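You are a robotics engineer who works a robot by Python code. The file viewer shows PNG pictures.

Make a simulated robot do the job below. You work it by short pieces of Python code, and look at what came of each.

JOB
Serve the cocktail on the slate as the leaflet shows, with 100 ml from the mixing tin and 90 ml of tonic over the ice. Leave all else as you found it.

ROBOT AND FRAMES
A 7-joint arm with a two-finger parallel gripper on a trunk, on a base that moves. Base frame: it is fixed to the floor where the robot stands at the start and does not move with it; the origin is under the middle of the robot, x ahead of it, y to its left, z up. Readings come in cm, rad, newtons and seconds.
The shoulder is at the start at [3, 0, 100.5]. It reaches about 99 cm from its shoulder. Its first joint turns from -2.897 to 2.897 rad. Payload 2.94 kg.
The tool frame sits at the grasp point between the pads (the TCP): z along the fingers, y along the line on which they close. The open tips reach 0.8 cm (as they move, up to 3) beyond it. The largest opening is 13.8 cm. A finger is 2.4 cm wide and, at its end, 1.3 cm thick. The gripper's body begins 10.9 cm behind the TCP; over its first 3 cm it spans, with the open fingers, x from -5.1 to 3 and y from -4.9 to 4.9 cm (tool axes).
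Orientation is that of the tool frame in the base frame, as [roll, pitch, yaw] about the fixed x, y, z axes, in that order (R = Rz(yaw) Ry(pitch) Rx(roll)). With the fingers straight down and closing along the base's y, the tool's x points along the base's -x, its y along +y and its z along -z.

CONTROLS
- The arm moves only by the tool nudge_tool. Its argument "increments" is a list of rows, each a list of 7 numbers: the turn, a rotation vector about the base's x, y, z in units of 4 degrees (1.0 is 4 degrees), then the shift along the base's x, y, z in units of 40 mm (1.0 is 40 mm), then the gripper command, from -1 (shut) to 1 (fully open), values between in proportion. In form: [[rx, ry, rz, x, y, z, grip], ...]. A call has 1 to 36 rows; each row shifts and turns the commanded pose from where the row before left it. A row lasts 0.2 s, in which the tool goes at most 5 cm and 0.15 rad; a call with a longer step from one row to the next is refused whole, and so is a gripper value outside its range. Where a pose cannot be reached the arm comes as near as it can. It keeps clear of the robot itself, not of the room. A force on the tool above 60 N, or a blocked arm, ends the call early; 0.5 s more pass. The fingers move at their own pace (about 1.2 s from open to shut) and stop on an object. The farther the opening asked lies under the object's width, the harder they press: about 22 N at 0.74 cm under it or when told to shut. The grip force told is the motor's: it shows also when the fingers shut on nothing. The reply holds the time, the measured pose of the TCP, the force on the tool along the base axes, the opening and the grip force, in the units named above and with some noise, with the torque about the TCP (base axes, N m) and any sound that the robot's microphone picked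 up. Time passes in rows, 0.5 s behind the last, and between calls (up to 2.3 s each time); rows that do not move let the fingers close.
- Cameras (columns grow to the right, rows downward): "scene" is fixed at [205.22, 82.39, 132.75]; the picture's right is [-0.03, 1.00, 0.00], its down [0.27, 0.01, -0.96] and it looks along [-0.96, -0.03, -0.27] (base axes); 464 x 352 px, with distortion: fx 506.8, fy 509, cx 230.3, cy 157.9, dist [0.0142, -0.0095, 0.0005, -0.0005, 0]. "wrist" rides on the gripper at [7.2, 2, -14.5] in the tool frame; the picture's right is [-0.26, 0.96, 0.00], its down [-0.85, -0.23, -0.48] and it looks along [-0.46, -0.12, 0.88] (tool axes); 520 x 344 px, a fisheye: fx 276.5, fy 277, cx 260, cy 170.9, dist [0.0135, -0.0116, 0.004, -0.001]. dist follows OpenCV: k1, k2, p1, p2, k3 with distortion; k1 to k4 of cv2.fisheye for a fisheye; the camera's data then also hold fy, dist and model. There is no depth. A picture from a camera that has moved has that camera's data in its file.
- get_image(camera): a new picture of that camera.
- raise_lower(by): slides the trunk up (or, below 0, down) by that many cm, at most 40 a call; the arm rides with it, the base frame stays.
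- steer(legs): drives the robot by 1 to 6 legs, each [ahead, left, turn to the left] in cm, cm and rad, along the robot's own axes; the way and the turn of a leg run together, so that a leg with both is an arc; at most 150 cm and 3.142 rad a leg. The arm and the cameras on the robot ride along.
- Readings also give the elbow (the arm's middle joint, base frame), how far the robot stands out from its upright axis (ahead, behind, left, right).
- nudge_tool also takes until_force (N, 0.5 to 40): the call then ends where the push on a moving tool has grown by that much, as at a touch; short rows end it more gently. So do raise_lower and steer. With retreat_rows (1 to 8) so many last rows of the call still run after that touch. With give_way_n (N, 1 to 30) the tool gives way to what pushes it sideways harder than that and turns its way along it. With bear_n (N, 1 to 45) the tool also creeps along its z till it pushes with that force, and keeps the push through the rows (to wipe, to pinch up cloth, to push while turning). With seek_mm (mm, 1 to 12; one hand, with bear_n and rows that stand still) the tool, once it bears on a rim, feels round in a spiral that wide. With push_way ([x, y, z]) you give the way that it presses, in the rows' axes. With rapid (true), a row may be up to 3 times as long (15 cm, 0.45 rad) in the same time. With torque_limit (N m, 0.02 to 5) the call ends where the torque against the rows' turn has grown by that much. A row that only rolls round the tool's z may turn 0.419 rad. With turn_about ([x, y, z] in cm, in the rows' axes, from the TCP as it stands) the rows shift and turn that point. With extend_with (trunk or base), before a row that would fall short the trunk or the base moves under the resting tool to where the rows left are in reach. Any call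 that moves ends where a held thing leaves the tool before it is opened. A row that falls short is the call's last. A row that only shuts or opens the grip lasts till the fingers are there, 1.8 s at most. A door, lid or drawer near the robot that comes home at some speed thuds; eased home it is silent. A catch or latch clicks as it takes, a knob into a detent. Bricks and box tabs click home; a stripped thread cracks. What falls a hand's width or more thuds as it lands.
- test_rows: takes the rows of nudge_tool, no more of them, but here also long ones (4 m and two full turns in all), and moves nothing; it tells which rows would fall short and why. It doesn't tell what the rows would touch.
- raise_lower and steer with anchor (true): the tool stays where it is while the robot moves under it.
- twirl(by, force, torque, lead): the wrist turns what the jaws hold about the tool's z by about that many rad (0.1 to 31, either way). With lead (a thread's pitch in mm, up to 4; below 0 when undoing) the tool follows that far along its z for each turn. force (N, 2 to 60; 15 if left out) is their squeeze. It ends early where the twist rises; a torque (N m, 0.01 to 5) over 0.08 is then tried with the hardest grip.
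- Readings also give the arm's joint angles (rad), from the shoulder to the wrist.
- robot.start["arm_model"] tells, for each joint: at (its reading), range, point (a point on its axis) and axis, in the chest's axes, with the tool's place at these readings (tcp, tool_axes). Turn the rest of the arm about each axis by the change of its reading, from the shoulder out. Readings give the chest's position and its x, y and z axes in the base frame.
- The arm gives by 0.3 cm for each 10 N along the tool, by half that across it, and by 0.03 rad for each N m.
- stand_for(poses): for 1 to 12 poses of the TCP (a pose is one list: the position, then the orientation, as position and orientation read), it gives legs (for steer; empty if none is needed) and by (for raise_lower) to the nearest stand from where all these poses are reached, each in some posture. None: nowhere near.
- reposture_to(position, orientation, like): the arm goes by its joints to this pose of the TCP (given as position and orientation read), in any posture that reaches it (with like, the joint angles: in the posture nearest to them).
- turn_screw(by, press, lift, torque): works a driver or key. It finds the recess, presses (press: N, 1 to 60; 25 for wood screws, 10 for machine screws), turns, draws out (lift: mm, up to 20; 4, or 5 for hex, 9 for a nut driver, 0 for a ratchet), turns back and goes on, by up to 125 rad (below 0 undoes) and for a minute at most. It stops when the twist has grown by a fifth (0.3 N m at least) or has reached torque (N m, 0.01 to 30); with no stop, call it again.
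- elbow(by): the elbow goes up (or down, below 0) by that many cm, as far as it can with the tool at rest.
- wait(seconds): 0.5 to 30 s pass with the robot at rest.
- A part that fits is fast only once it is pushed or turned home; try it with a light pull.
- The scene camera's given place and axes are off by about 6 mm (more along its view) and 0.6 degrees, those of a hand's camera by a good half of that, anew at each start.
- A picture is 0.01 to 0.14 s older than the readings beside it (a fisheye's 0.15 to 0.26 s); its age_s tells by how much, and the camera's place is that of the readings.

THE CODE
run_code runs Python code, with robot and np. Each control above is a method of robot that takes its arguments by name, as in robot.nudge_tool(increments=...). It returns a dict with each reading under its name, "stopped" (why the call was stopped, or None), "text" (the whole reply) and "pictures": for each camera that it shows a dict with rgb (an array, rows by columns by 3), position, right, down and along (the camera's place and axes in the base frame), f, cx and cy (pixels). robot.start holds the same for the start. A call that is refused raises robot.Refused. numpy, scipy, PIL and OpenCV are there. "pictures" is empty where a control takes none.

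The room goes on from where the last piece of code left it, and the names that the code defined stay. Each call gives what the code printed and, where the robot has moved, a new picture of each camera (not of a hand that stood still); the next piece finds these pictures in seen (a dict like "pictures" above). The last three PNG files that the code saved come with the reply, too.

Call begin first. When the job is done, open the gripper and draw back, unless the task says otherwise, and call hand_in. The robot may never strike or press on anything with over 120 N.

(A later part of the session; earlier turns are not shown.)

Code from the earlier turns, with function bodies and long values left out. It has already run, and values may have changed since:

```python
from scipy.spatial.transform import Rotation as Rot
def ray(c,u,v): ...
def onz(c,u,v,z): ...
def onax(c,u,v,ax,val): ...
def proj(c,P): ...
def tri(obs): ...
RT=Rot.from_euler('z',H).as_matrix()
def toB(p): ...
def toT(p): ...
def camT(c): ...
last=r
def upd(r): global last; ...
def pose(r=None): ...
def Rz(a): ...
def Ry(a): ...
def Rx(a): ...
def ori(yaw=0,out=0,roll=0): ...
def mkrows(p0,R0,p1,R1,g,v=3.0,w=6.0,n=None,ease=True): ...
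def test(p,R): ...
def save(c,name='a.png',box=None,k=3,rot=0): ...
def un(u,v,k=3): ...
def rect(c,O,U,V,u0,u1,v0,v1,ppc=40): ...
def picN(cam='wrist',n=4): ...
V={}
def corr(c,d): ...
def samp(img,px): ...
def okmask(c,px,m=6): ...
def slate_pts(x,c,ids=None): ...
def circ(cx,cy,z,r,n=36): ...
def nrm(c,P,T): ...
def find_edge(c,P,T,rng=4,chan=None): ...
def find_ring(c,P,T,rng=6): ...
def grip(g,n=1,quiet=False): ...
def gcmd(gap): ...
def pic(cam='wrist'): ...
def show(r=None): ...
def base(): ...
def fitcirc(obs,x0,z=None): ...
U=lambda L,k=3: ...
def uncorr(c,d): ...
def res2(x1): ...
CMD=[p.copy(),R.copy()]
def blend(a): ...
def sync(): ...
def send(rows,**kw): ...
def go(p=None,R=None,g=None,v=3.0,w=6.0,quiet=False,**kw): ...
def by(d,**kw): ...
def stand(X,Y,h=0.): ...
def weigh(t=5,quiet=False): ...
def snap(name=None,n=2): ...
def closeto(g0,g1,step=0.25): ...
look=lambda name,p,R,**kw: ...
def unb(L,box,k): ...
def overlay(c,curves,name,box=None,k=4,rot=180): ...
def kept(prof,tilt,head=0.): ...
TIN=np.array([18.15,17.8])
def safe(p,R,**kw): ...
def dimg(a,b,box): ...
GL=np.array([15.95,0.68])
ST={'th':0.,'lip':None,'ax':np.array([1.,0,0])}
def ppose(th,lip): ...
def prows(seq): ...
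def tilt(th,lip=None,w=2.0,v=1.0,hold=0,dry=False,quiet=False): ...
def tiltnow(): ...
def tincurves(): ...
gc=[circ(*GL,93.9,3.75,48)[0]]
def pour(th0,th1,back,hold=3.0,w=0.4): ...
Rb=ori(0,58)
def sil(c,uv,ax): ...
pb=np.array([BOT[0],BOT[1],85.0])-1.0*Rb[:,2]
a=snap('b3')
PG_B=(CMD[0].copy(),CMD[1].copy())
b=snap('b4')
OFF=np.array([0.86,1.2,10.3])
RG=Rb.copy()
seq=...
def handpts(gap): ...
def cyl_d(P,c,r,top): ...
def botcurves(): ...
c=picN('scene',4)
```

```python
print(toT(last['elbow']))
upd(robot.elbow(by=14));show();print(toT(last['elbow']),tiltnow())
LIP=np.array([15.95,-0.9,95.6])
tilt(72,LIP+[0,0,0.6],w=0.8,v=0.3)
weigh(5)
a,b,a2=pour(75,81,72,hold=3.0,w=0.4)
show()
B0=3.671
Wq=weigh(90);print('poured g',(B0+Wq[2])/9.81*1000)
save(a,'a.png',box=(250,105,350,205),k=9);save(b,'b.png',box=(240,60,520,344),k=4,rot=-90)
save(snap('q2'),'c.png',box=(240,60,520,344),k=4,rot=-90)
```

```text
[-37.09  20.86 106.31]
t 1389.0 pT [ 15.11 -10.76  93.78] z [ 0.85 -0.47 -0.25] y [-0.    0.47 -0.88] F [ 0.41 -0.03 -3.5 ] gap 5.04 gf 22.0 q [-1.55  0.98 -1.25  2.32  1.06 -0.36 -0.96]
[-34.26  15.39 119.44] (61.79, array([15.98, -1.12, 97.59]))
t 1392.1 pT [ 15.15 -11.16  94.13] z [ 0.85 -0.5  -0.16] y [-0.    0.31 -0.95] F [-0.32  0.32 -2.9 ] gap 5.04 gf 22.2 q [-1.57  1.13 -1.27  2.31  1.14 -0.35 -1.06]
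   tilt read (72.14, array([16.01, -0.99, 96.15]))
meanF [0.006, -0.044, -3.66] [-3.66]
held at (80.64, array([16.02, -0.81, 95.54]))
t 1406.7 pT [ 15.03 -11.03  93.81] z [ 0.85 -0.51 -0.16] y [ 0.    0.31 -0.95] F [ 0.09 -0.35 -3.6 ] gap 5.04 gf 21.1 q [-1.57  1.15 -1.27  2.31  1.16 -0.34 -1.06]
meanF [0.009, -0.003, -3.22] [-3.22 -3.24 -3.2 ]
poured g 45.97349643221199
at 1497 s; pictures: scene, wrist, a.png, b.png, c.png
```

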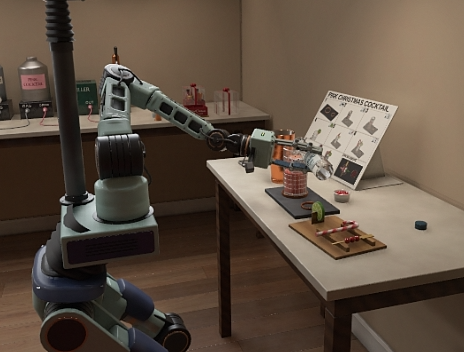

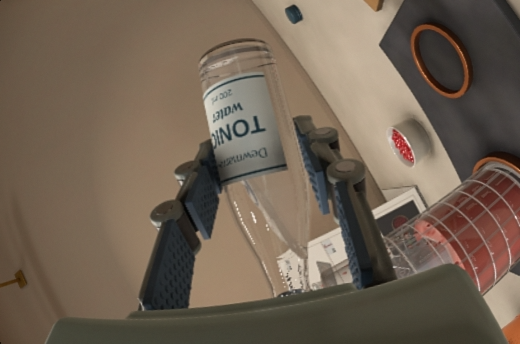

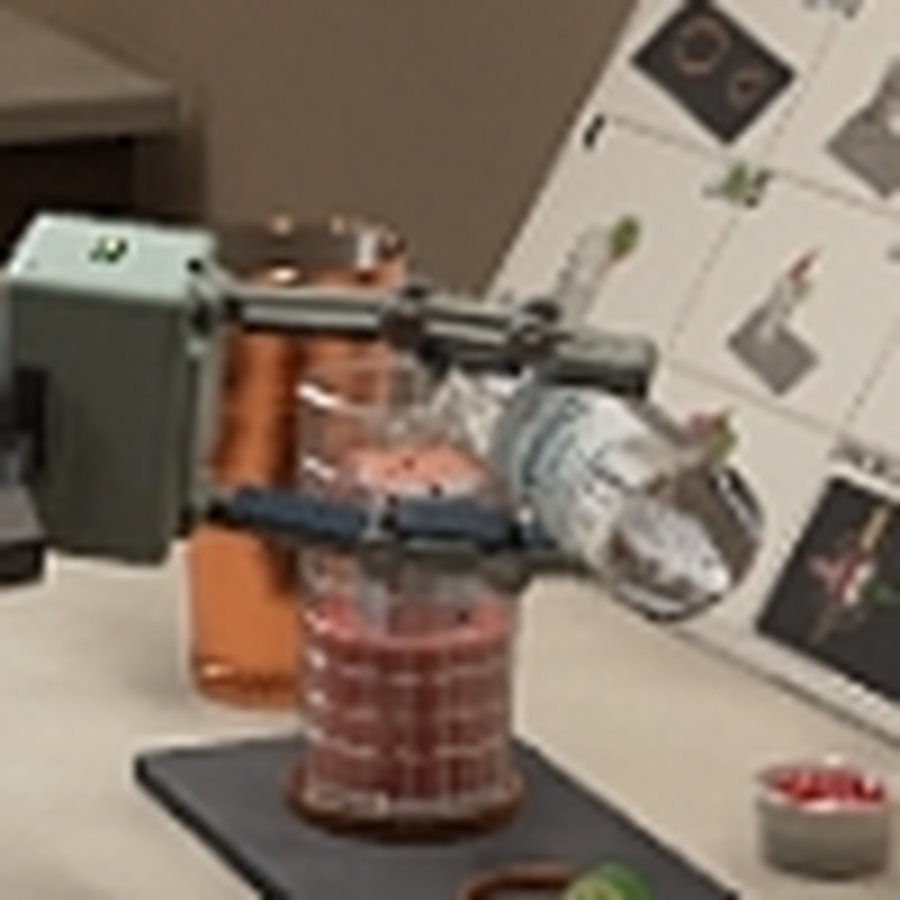

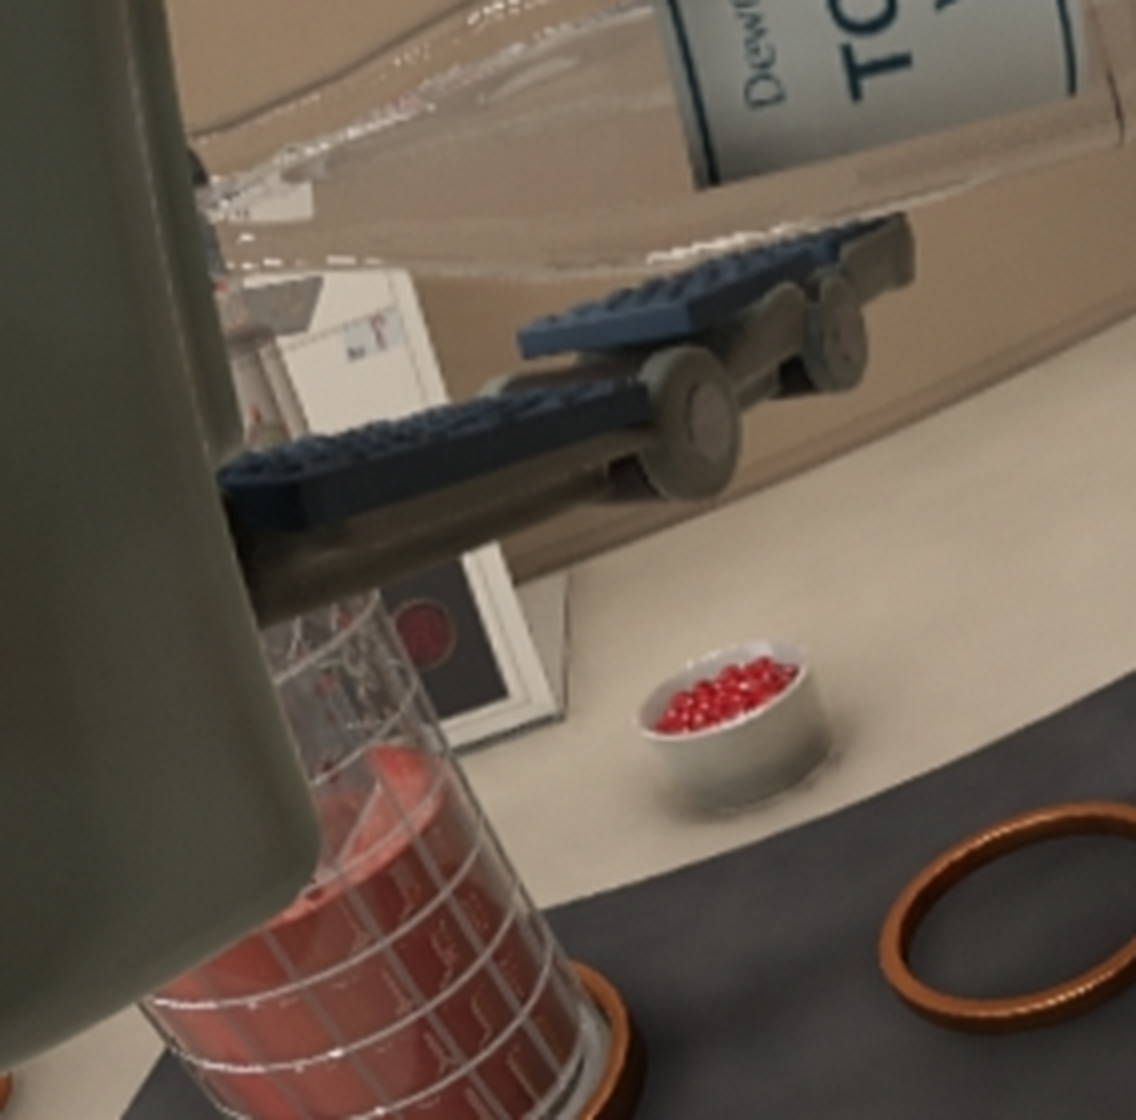

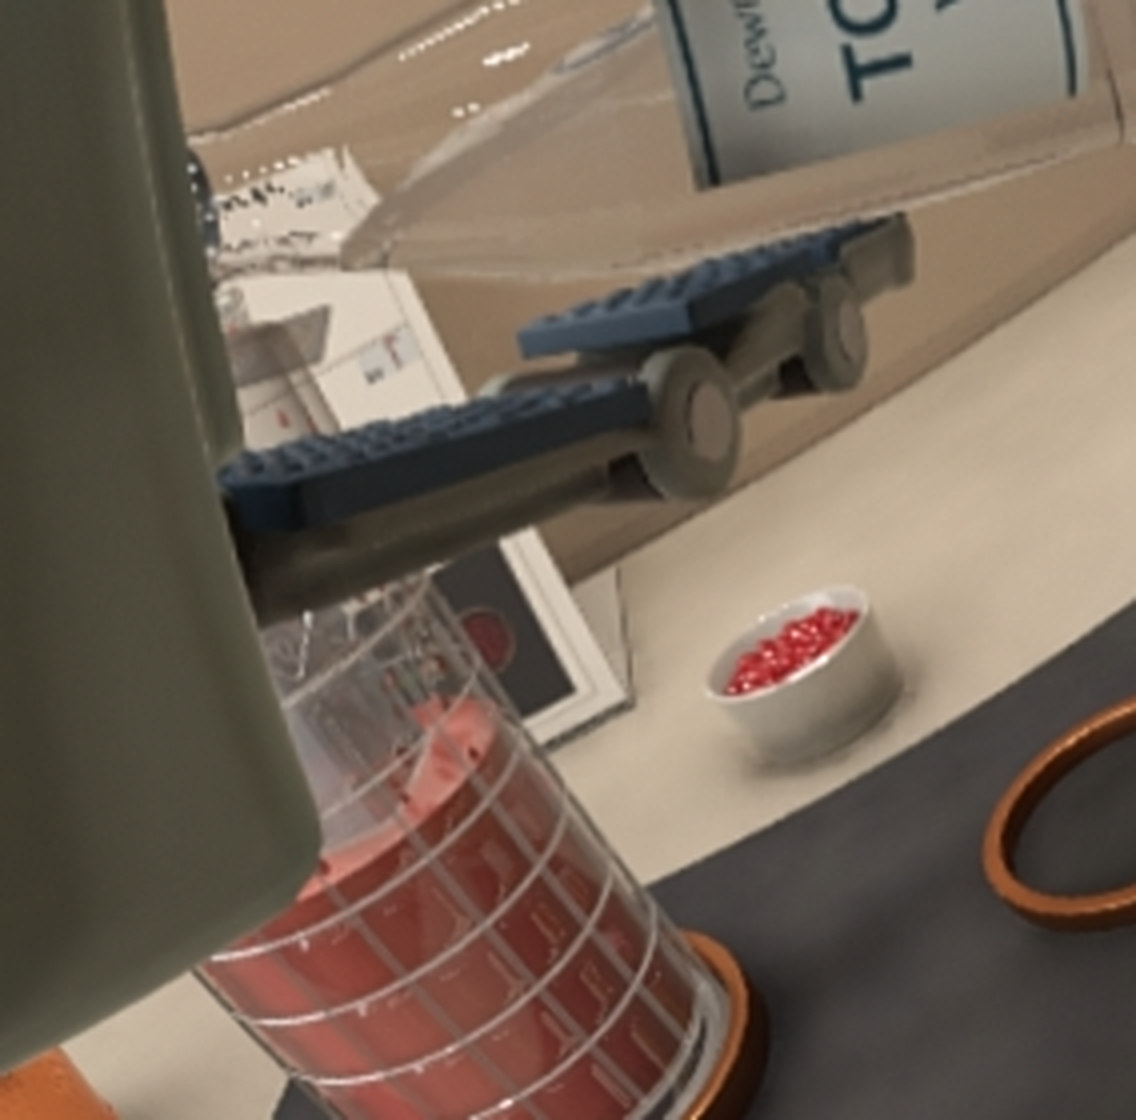

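```python
LIP=np.array([15.95,-0.9,95.4])
a,b,a2=pour(79.8,83.7,75,hold=3.0,w=0.35)
Wq=weigh(120);print('poured g',(B0+Wq[2])/9.81*1000)
save(a,'a.png',box=(250,105,350,205),k=9)
```

```text
held at (83.83, array([15.92, -1.03, 95.47]))
meanF [-0.001, -0.018, -2.902] [-2.92 -2.88 -2.89 -2.92]
poured g 78.33843017329255
at 1627 s; pictures: scene, wrist, a.png
```

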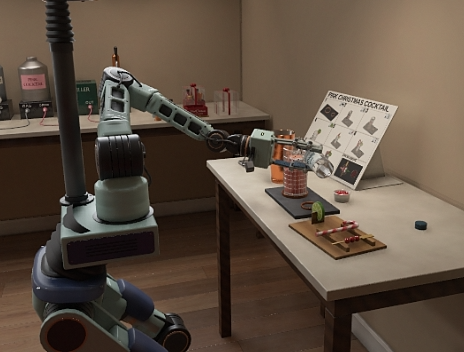

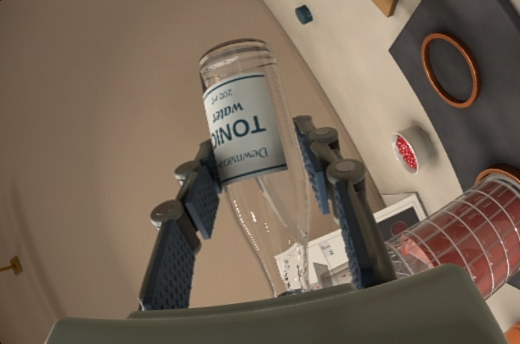

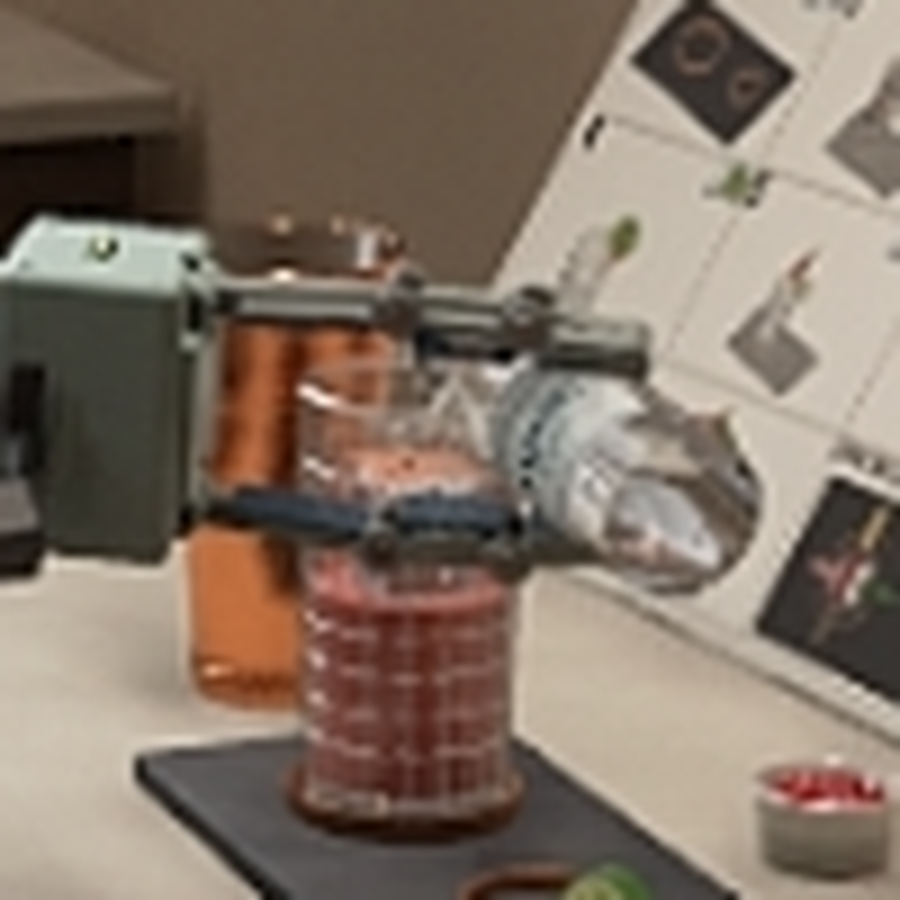

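```python
a,b,a2=pour(82.8,84.85,75,hold=3.0,w=0.3)
Wq=weigh(180);print('poured g',(B0+Wq[2])/9.81*1000)
```

```text
held at (84.94, array([15.88, -0.94, 95.36]))
meanF [-0.003, 0.006, -2.767] [-2.77 -2.79 -2.75 -2.78 -2.8  -2.71]
poured g 92.18484539585451
at 1816 s; pictures: scene, wrist
```

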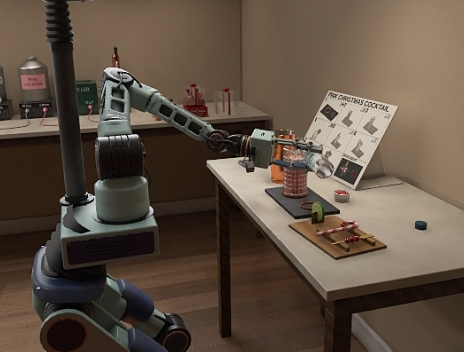

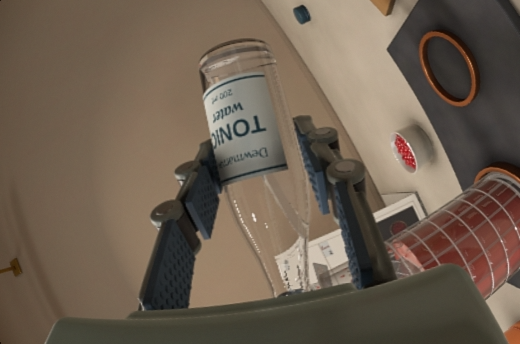

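```python
tilt(60,[15.95,-1.0,98],w=1.2,v=0.3)
tilt(48,[15.95,-1.6,100.5],w=1.2,v=0.3)
tilt(30,[16,-6,104.5],w=1.5,v=0.5)
tilt(0,[17,-14,108],w=1.5,v=0.6)
tilt(0,[28,-41,108],v=1.2)
go(PG_B[0]+[0,0.05,0.9],Rb,v=1.0)
by([0,0,-1.4],v=0.1,until_force=2.5);weigh(2)
save(snap('b5'),'a.png',k=2,rot=180)
```

```text
t 1819.0 pT [ 15.11 -10.5   94.  ] z [ 0.85 -0.46 -0.26] y [ 0.    0.5  -0.87] F [-0.22 -0.35 -3.  ] gap 4.99 gf 21.8 q [-1.54  0.94 -1.25  2.33  1.05 -0.37 -0.95]
   tilt read (59.98, array([15.92, -0.98, 98.12]))
t 1821.4 pT [ 15.06 -10.1   94.49] z [ 0.85 -0.39 -0.35] y [-0.    0.67 -0.74] F [ 0.09 -0.03 -3.  ] gap 4.99 gf 22.1 q [-1.52  0.74 -1.24  2.33  0.96 -0.37 -0.86]
   tilt read (47.93, array([ 15.89,  -1.65, 100.5 ]))
t 1823.9 pT [ 15.07 -12.09  96.05] z [ 0.85 -0.27 -0.46] y [-0.    0.86 -0.51] F [ 0.25 -0.19 -3.4 ] gap 4.99 gf 21.9 q [-1.4   0.38 -1.2   2.38  0.75 -0.4  -0.74]
   tilt read (30.49, array([ 15.91,  -5.82, 104.32]))
t 1828.4 pT [ 16.14 -15.05  97.69] z [ 0.85 -0.   -0.53] y [ 0.  1. -0.] F [ 0.35 -0.22 -2.5 ] gap 4.99 gf 21.8 q [-0.72  0.08 -0.75  2.36 -0.18 -0.29  0.2 ]
   tilt read (0.09, array([ 16.99, -13.83, 107.99]))
t 1833.8 pT [ 27.07 -42.15  97.63] z [ 0.85  0.   -0.53] y [-0.  1. -0.] F [-0.73 -0.91 -3.5 ] gap 4.99 gf 21.9 q [ 0.12  0.58 -0.61  1.72 -1.39 -0.73  1.27]
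   tilt read (0.2, array([ 27.96, -40.93, 107.93]))
t 1837.1 pT [ 27.3  -42.27  86.34] z [ 0.85 -0.   -0.53] y [ 0.  1. -0.] F [-0.47 -0.16 -2.7 ] gap 4.99 gf 22.5 q [ 0.15  0.78 -0.56  1.76 -1.06 -0.8   0.95]
t 1840.3 pT [ 27.31 -42.28  85.56] z [ 0.85 -0.   -0.53] y [-0.  1. -0.] F [-0.48 -0.47 -2.4 ] gap 4.99 gf 21.8 q [ 0.16  0.8  -0.56  1.76 -1.04 -0.8   0.94]
   >> stopped in row 14: the force on the tool changed by as much as was asked; the commanded pose now lies on the row's line, as far along as the tool got
meanF [0.158, -0.064, -2.71] [-2.71]
at 1843 s; pictures: scene, wrist, a.png
```

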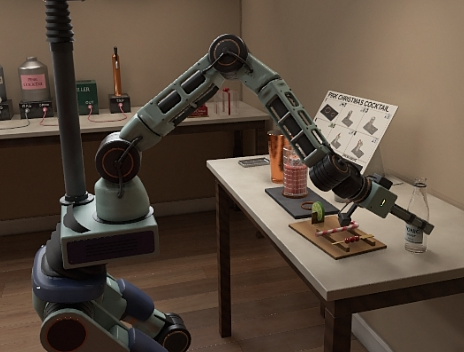

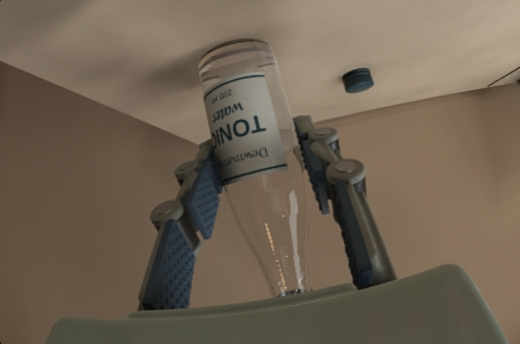

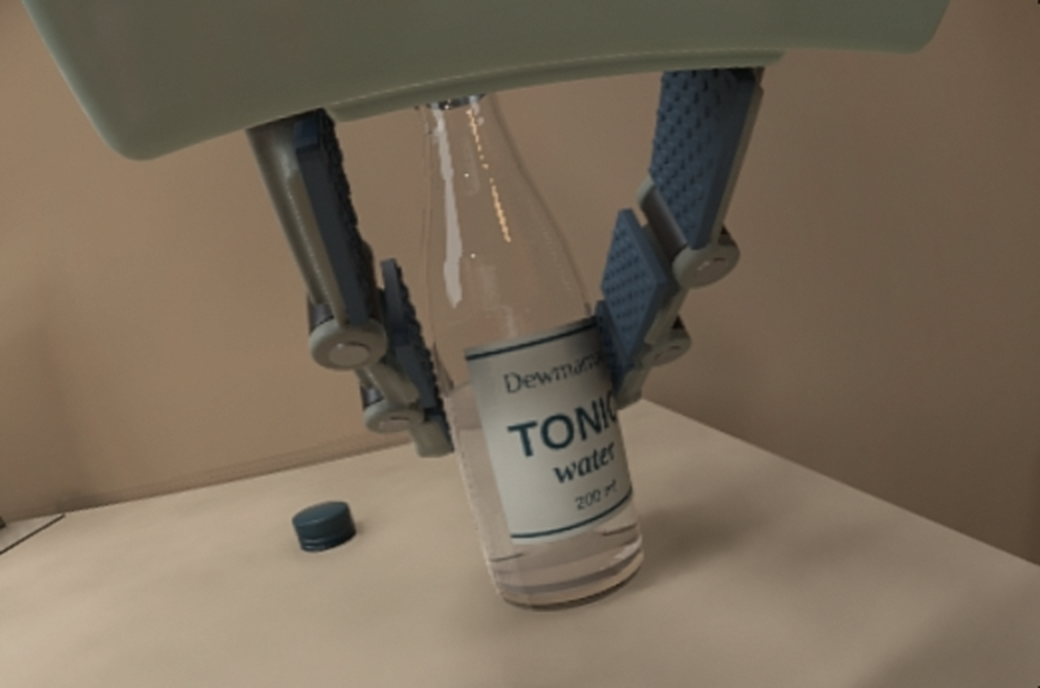

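```python
def settle(thr=-0.8,step=0.06,n=8):
    for i in range(n):
        by([0,0,-step],quiet=True);F=weigh(1,quiet=True)
        if F[2]>thr:break
    print('settled',pose()[0],F)
settle()
grip(gcmd(6.2));grip(gcmd(9.5))
go(pb-11*Rb[:,2],Rb,v=1.5)
grip(1.0)
save(snap('b6'),'a.png',k=2,rot=180)
safe([16,-30,99],ori(0,25),v=2,w=4)
safe([17,-27,93],ori(0,-5),v=2,w=4)
save(snap('d1',4),'b.png',rot=180)
safe([6,-23,88.5],ori(0,45),v=1.5,w=4)
save(snap('d2',4),'c.png',rot=180)
```

```text
settled [ 27.29 -42.29  85.56] [ 0.22 -0.14 -0.59]
t 1844.8 pT [ 27.39 -42.19  85.42] z [ 0.85  0.   -0.53] y [-0.  1. -0.] F [ 0.19 -0.06 -0.4 ] gap 6.15 gf 0.0 q [ 0.16  0.8  -0.55  1.76 -1.04 -0.81  0.94]
   >> mean force: [0.12, 0.13, -0.31]
t 1845.6 pT [ 27.38 -42.2   85.41] z [ 0.85  0.   -0.53] y [-0.  1. -0.] F [ 0.06 -1.08  0.7 ] gap 9.42 gf 0.0 q [ 0.16  0.8  -0.55  1.76 -1.04 -0.81  0.94]
   >> mean force: [0.04, 0.13, 0.18]
t 1848.0 pT [ 17.89 -42.05  91.42] z [ 0.85  0.   -0.53] y [-0.  1. -0.] F [ 0.5  -1.01 -0.3 ] gap 9.42 gf 0.0 q [ 0.17  0.53 -0.62  2.03 -1.18 -0.85  0.89]
t 1849.0 pT [ 17.9  -42.05  91.42] z [ 0.85  0.   -0.53] y [-0.  1. -0.] F [-0.22  0.29  0.1 ] gap 13.77 gf 0.2 q [ 0.17  0.53 -0.62  2.03 -1.18 -0.85  0.89]
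   >> mean force: [-0.12, 0.11, 0.04]
t 1852.0 pT [ 15.91 -30.03  99.01] z [ 0.42 -0.   -0.91] y [ 0.01  1.   -0.  ] F [ 0.19 -0.38 -0.2 ] gap 13.77 gf 0.1 q [-0.42  0.36 -0.94  1.75 -2.51 -0.85  2.38]
t 1854.3 pT [ 17.07 -26.97  93.02] z [-0.09 -0.   -1.  ] y [ 0.  1. -0.] F [ 0.54 -0.29 -0.2 ] gap 13.77 gf 0.1 q [-0.32  0.85 -1.    1.22 -2.5  -1.49  2.54]
t 1858.2 pT [  6.23 -23.01  88.55] z [ 0.71 -0.   -0.71] y [ 0.  1. -0.] F [0.  0.  0.6] gap 13.77 gf 0.2 q [-0.58  0.1  -0.92  2.55 -0.89 -0.37  0.68]
at 1859 s; pictures: scene, wrist, a.png, b.png, c.png
```

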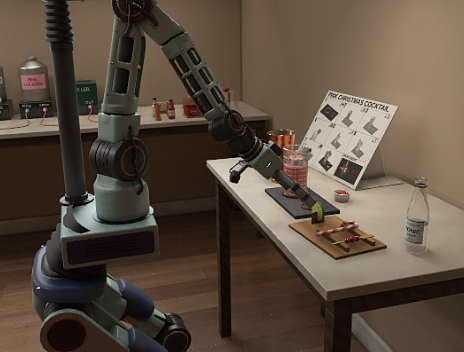

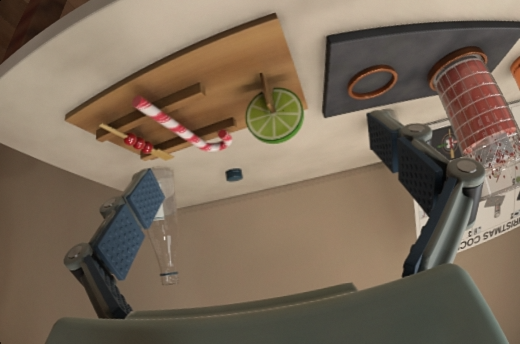

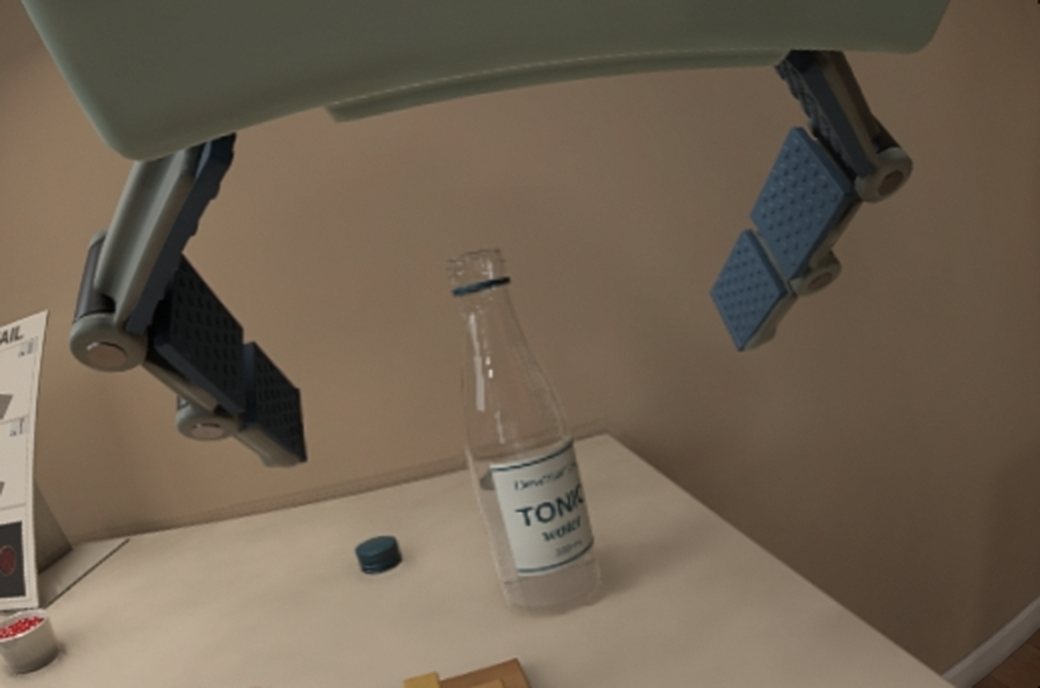

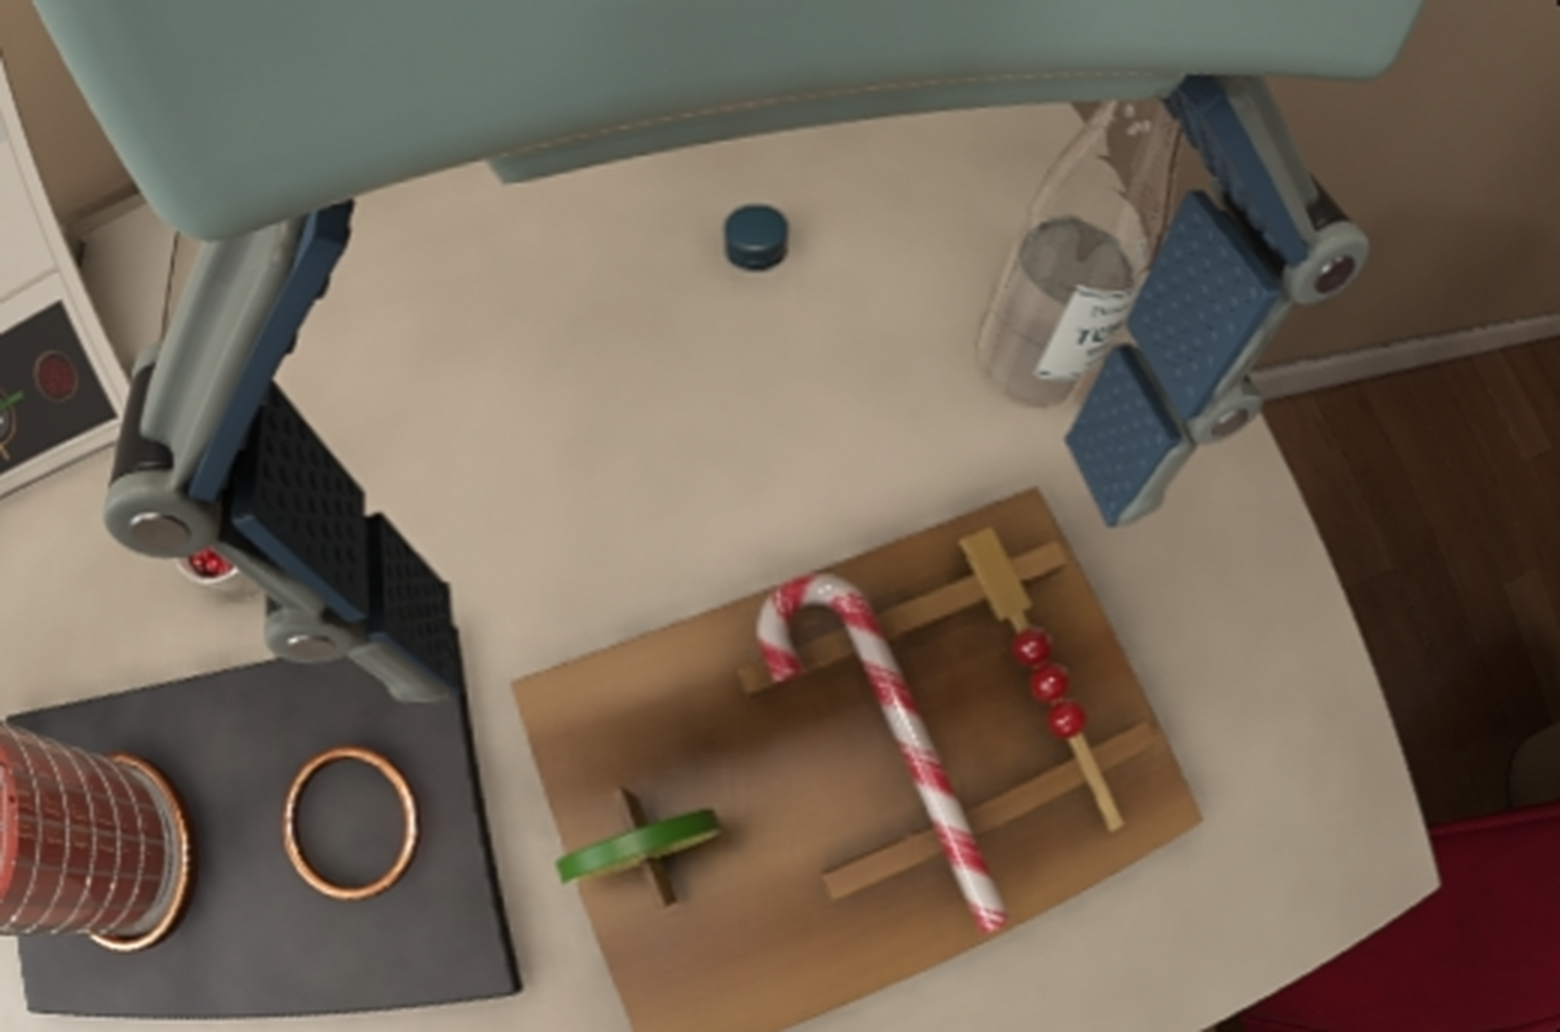

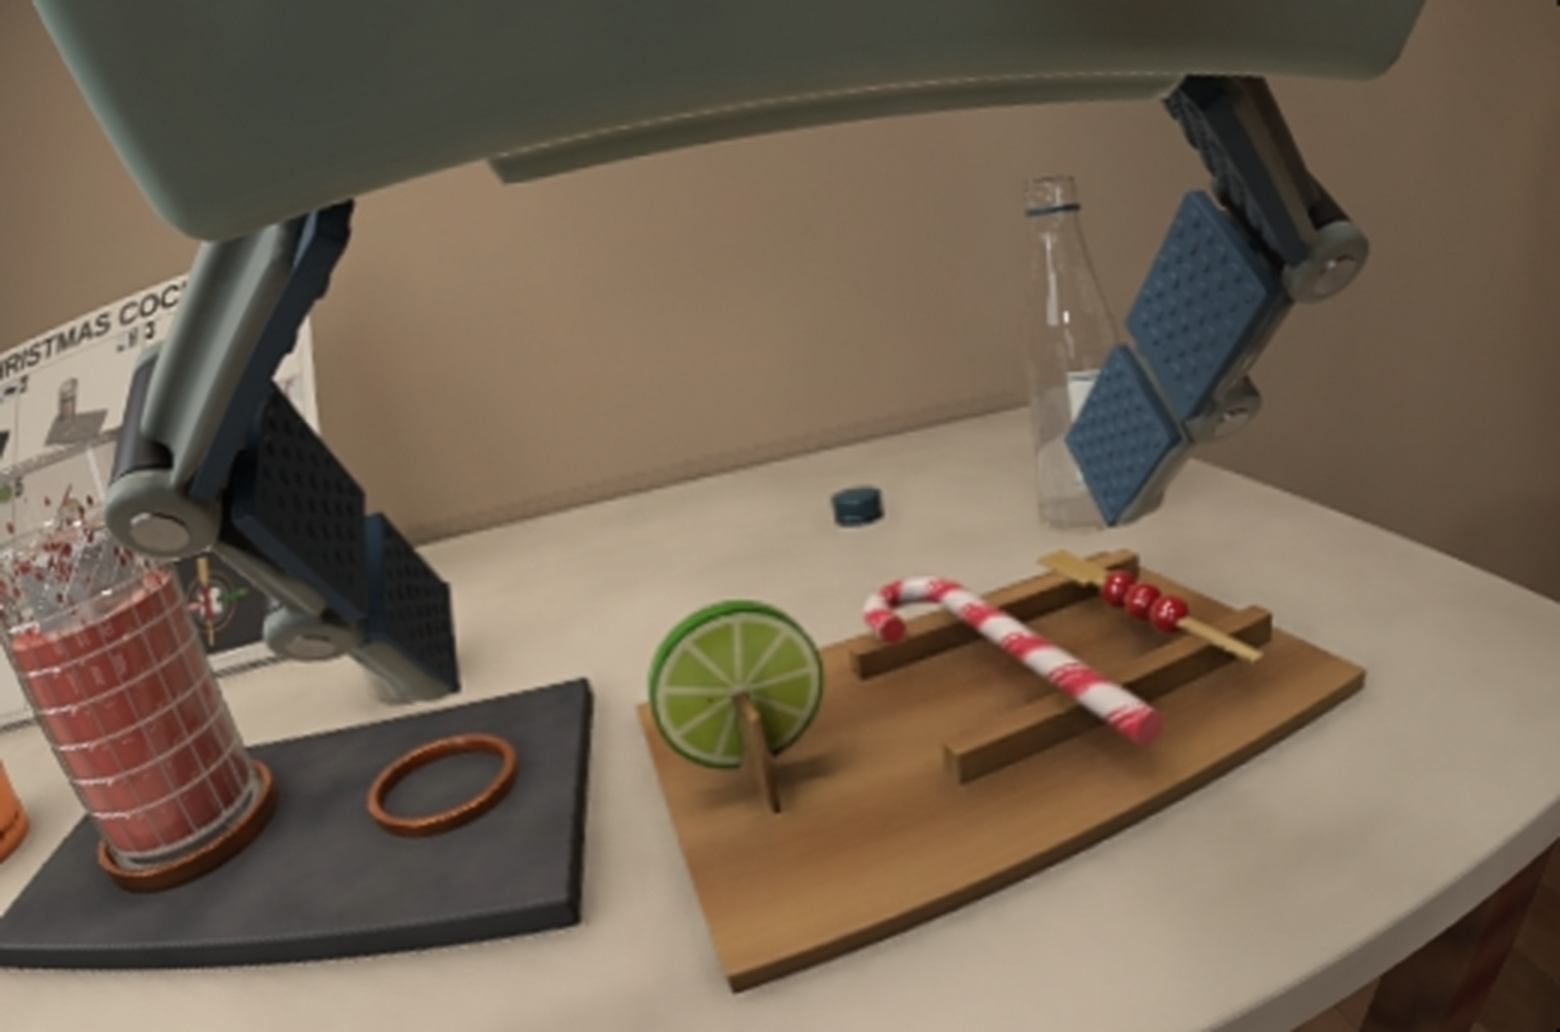

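```python
save(V['d2'],'a.png',box=(235,65,315,150),k=12,rot=180)
safe([10,-24,108],ori(0,30),v=2,w=4)
def repost(p,R,like):
    r=upd(robot.reposture_to(position=[float(x) for x in toB(p)],orientation=[float(x) for x in Rot.from_matrix(RT@R).as_euler('xyz')],like=like));sync();show()
repost([8,-24,108],ori(0,0),[0.2,0.25,0,1.4,0,1.5,-0.2])
stand(-37,-12)
save(look('d3',[14,-30,92],ori(90,0)),'b.png',rot=180)
go([14,-27,97],ori(0,0),w=8)
save(look('d4',[15,-24,93],ori(-90,0),w=8),'c.png',rot=180)
```

```text
t 1861.7 pT [ 10.12 -24.16 107.88] z [ 0.5   0.   -0.86] y [-0.  1. -0.] F [0.07 0.82 0.6 ] gap 13.77 gf 0.1 q [ 0.97 -0.08  0.67  1.88 -2.88 -0.83  2.72]
t 1866.8 pT [  8.02 -24.16 107.91] z [ 0. -0. -1.] y [-0.  1. -0.] F [ 0.6  -0.41  0.4 ] gap 13.77 gf 0.1 q [ 0.24  0.24  0.06  1.41 -0.02  1.49 -0.18]
t 1868.0 pT [ 12.21 -20.9  107.95] z [ 0. -0. -1.] y [-0.  1. -0.] F [-0.1  -0.28 -0.1 ] gap 13.77 gf 0.1 q [ 0.24  0.24  0.06  1.41 -0.02  1.49 -0.18]
base (array([-37.03, -12.01]), 0.0030000000000001137)
t 1871.7 pT [ 13.94 -30.26  92.01] z [-0.  0. -1.] y [-1. -0.  0.] F [-0.35 -1.04 -1.5 ] gap 13.77 gf 0.1 q [ 0.53  0.45  0.23  1.58 -0.11  1.12 -1.86]
t 1875.3 pT [ 14.09 -27.07  97.05] z [-0.  0. -1.] y [0. 1. 0.] F [-0.63  0.    0.2 ] gap 13.77 gf 0.0 q [ 0.27  0.37 -0.04  1.54  0.02  1.23 -0.32]
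t 1878.6 pT [ 15.   -24.09  93.1 ] z [-0.  0. -1.] y [ 1. -0. -0.] F [ 0.19 -0.06  0.  ] gap 13.77 gf 0.0 q [ 0.02  0.42 -0.3   1.6   0.14  1.14  1.22]
at 1879 s; pictures: scene, wrist, a.png, b.png, c.png
```

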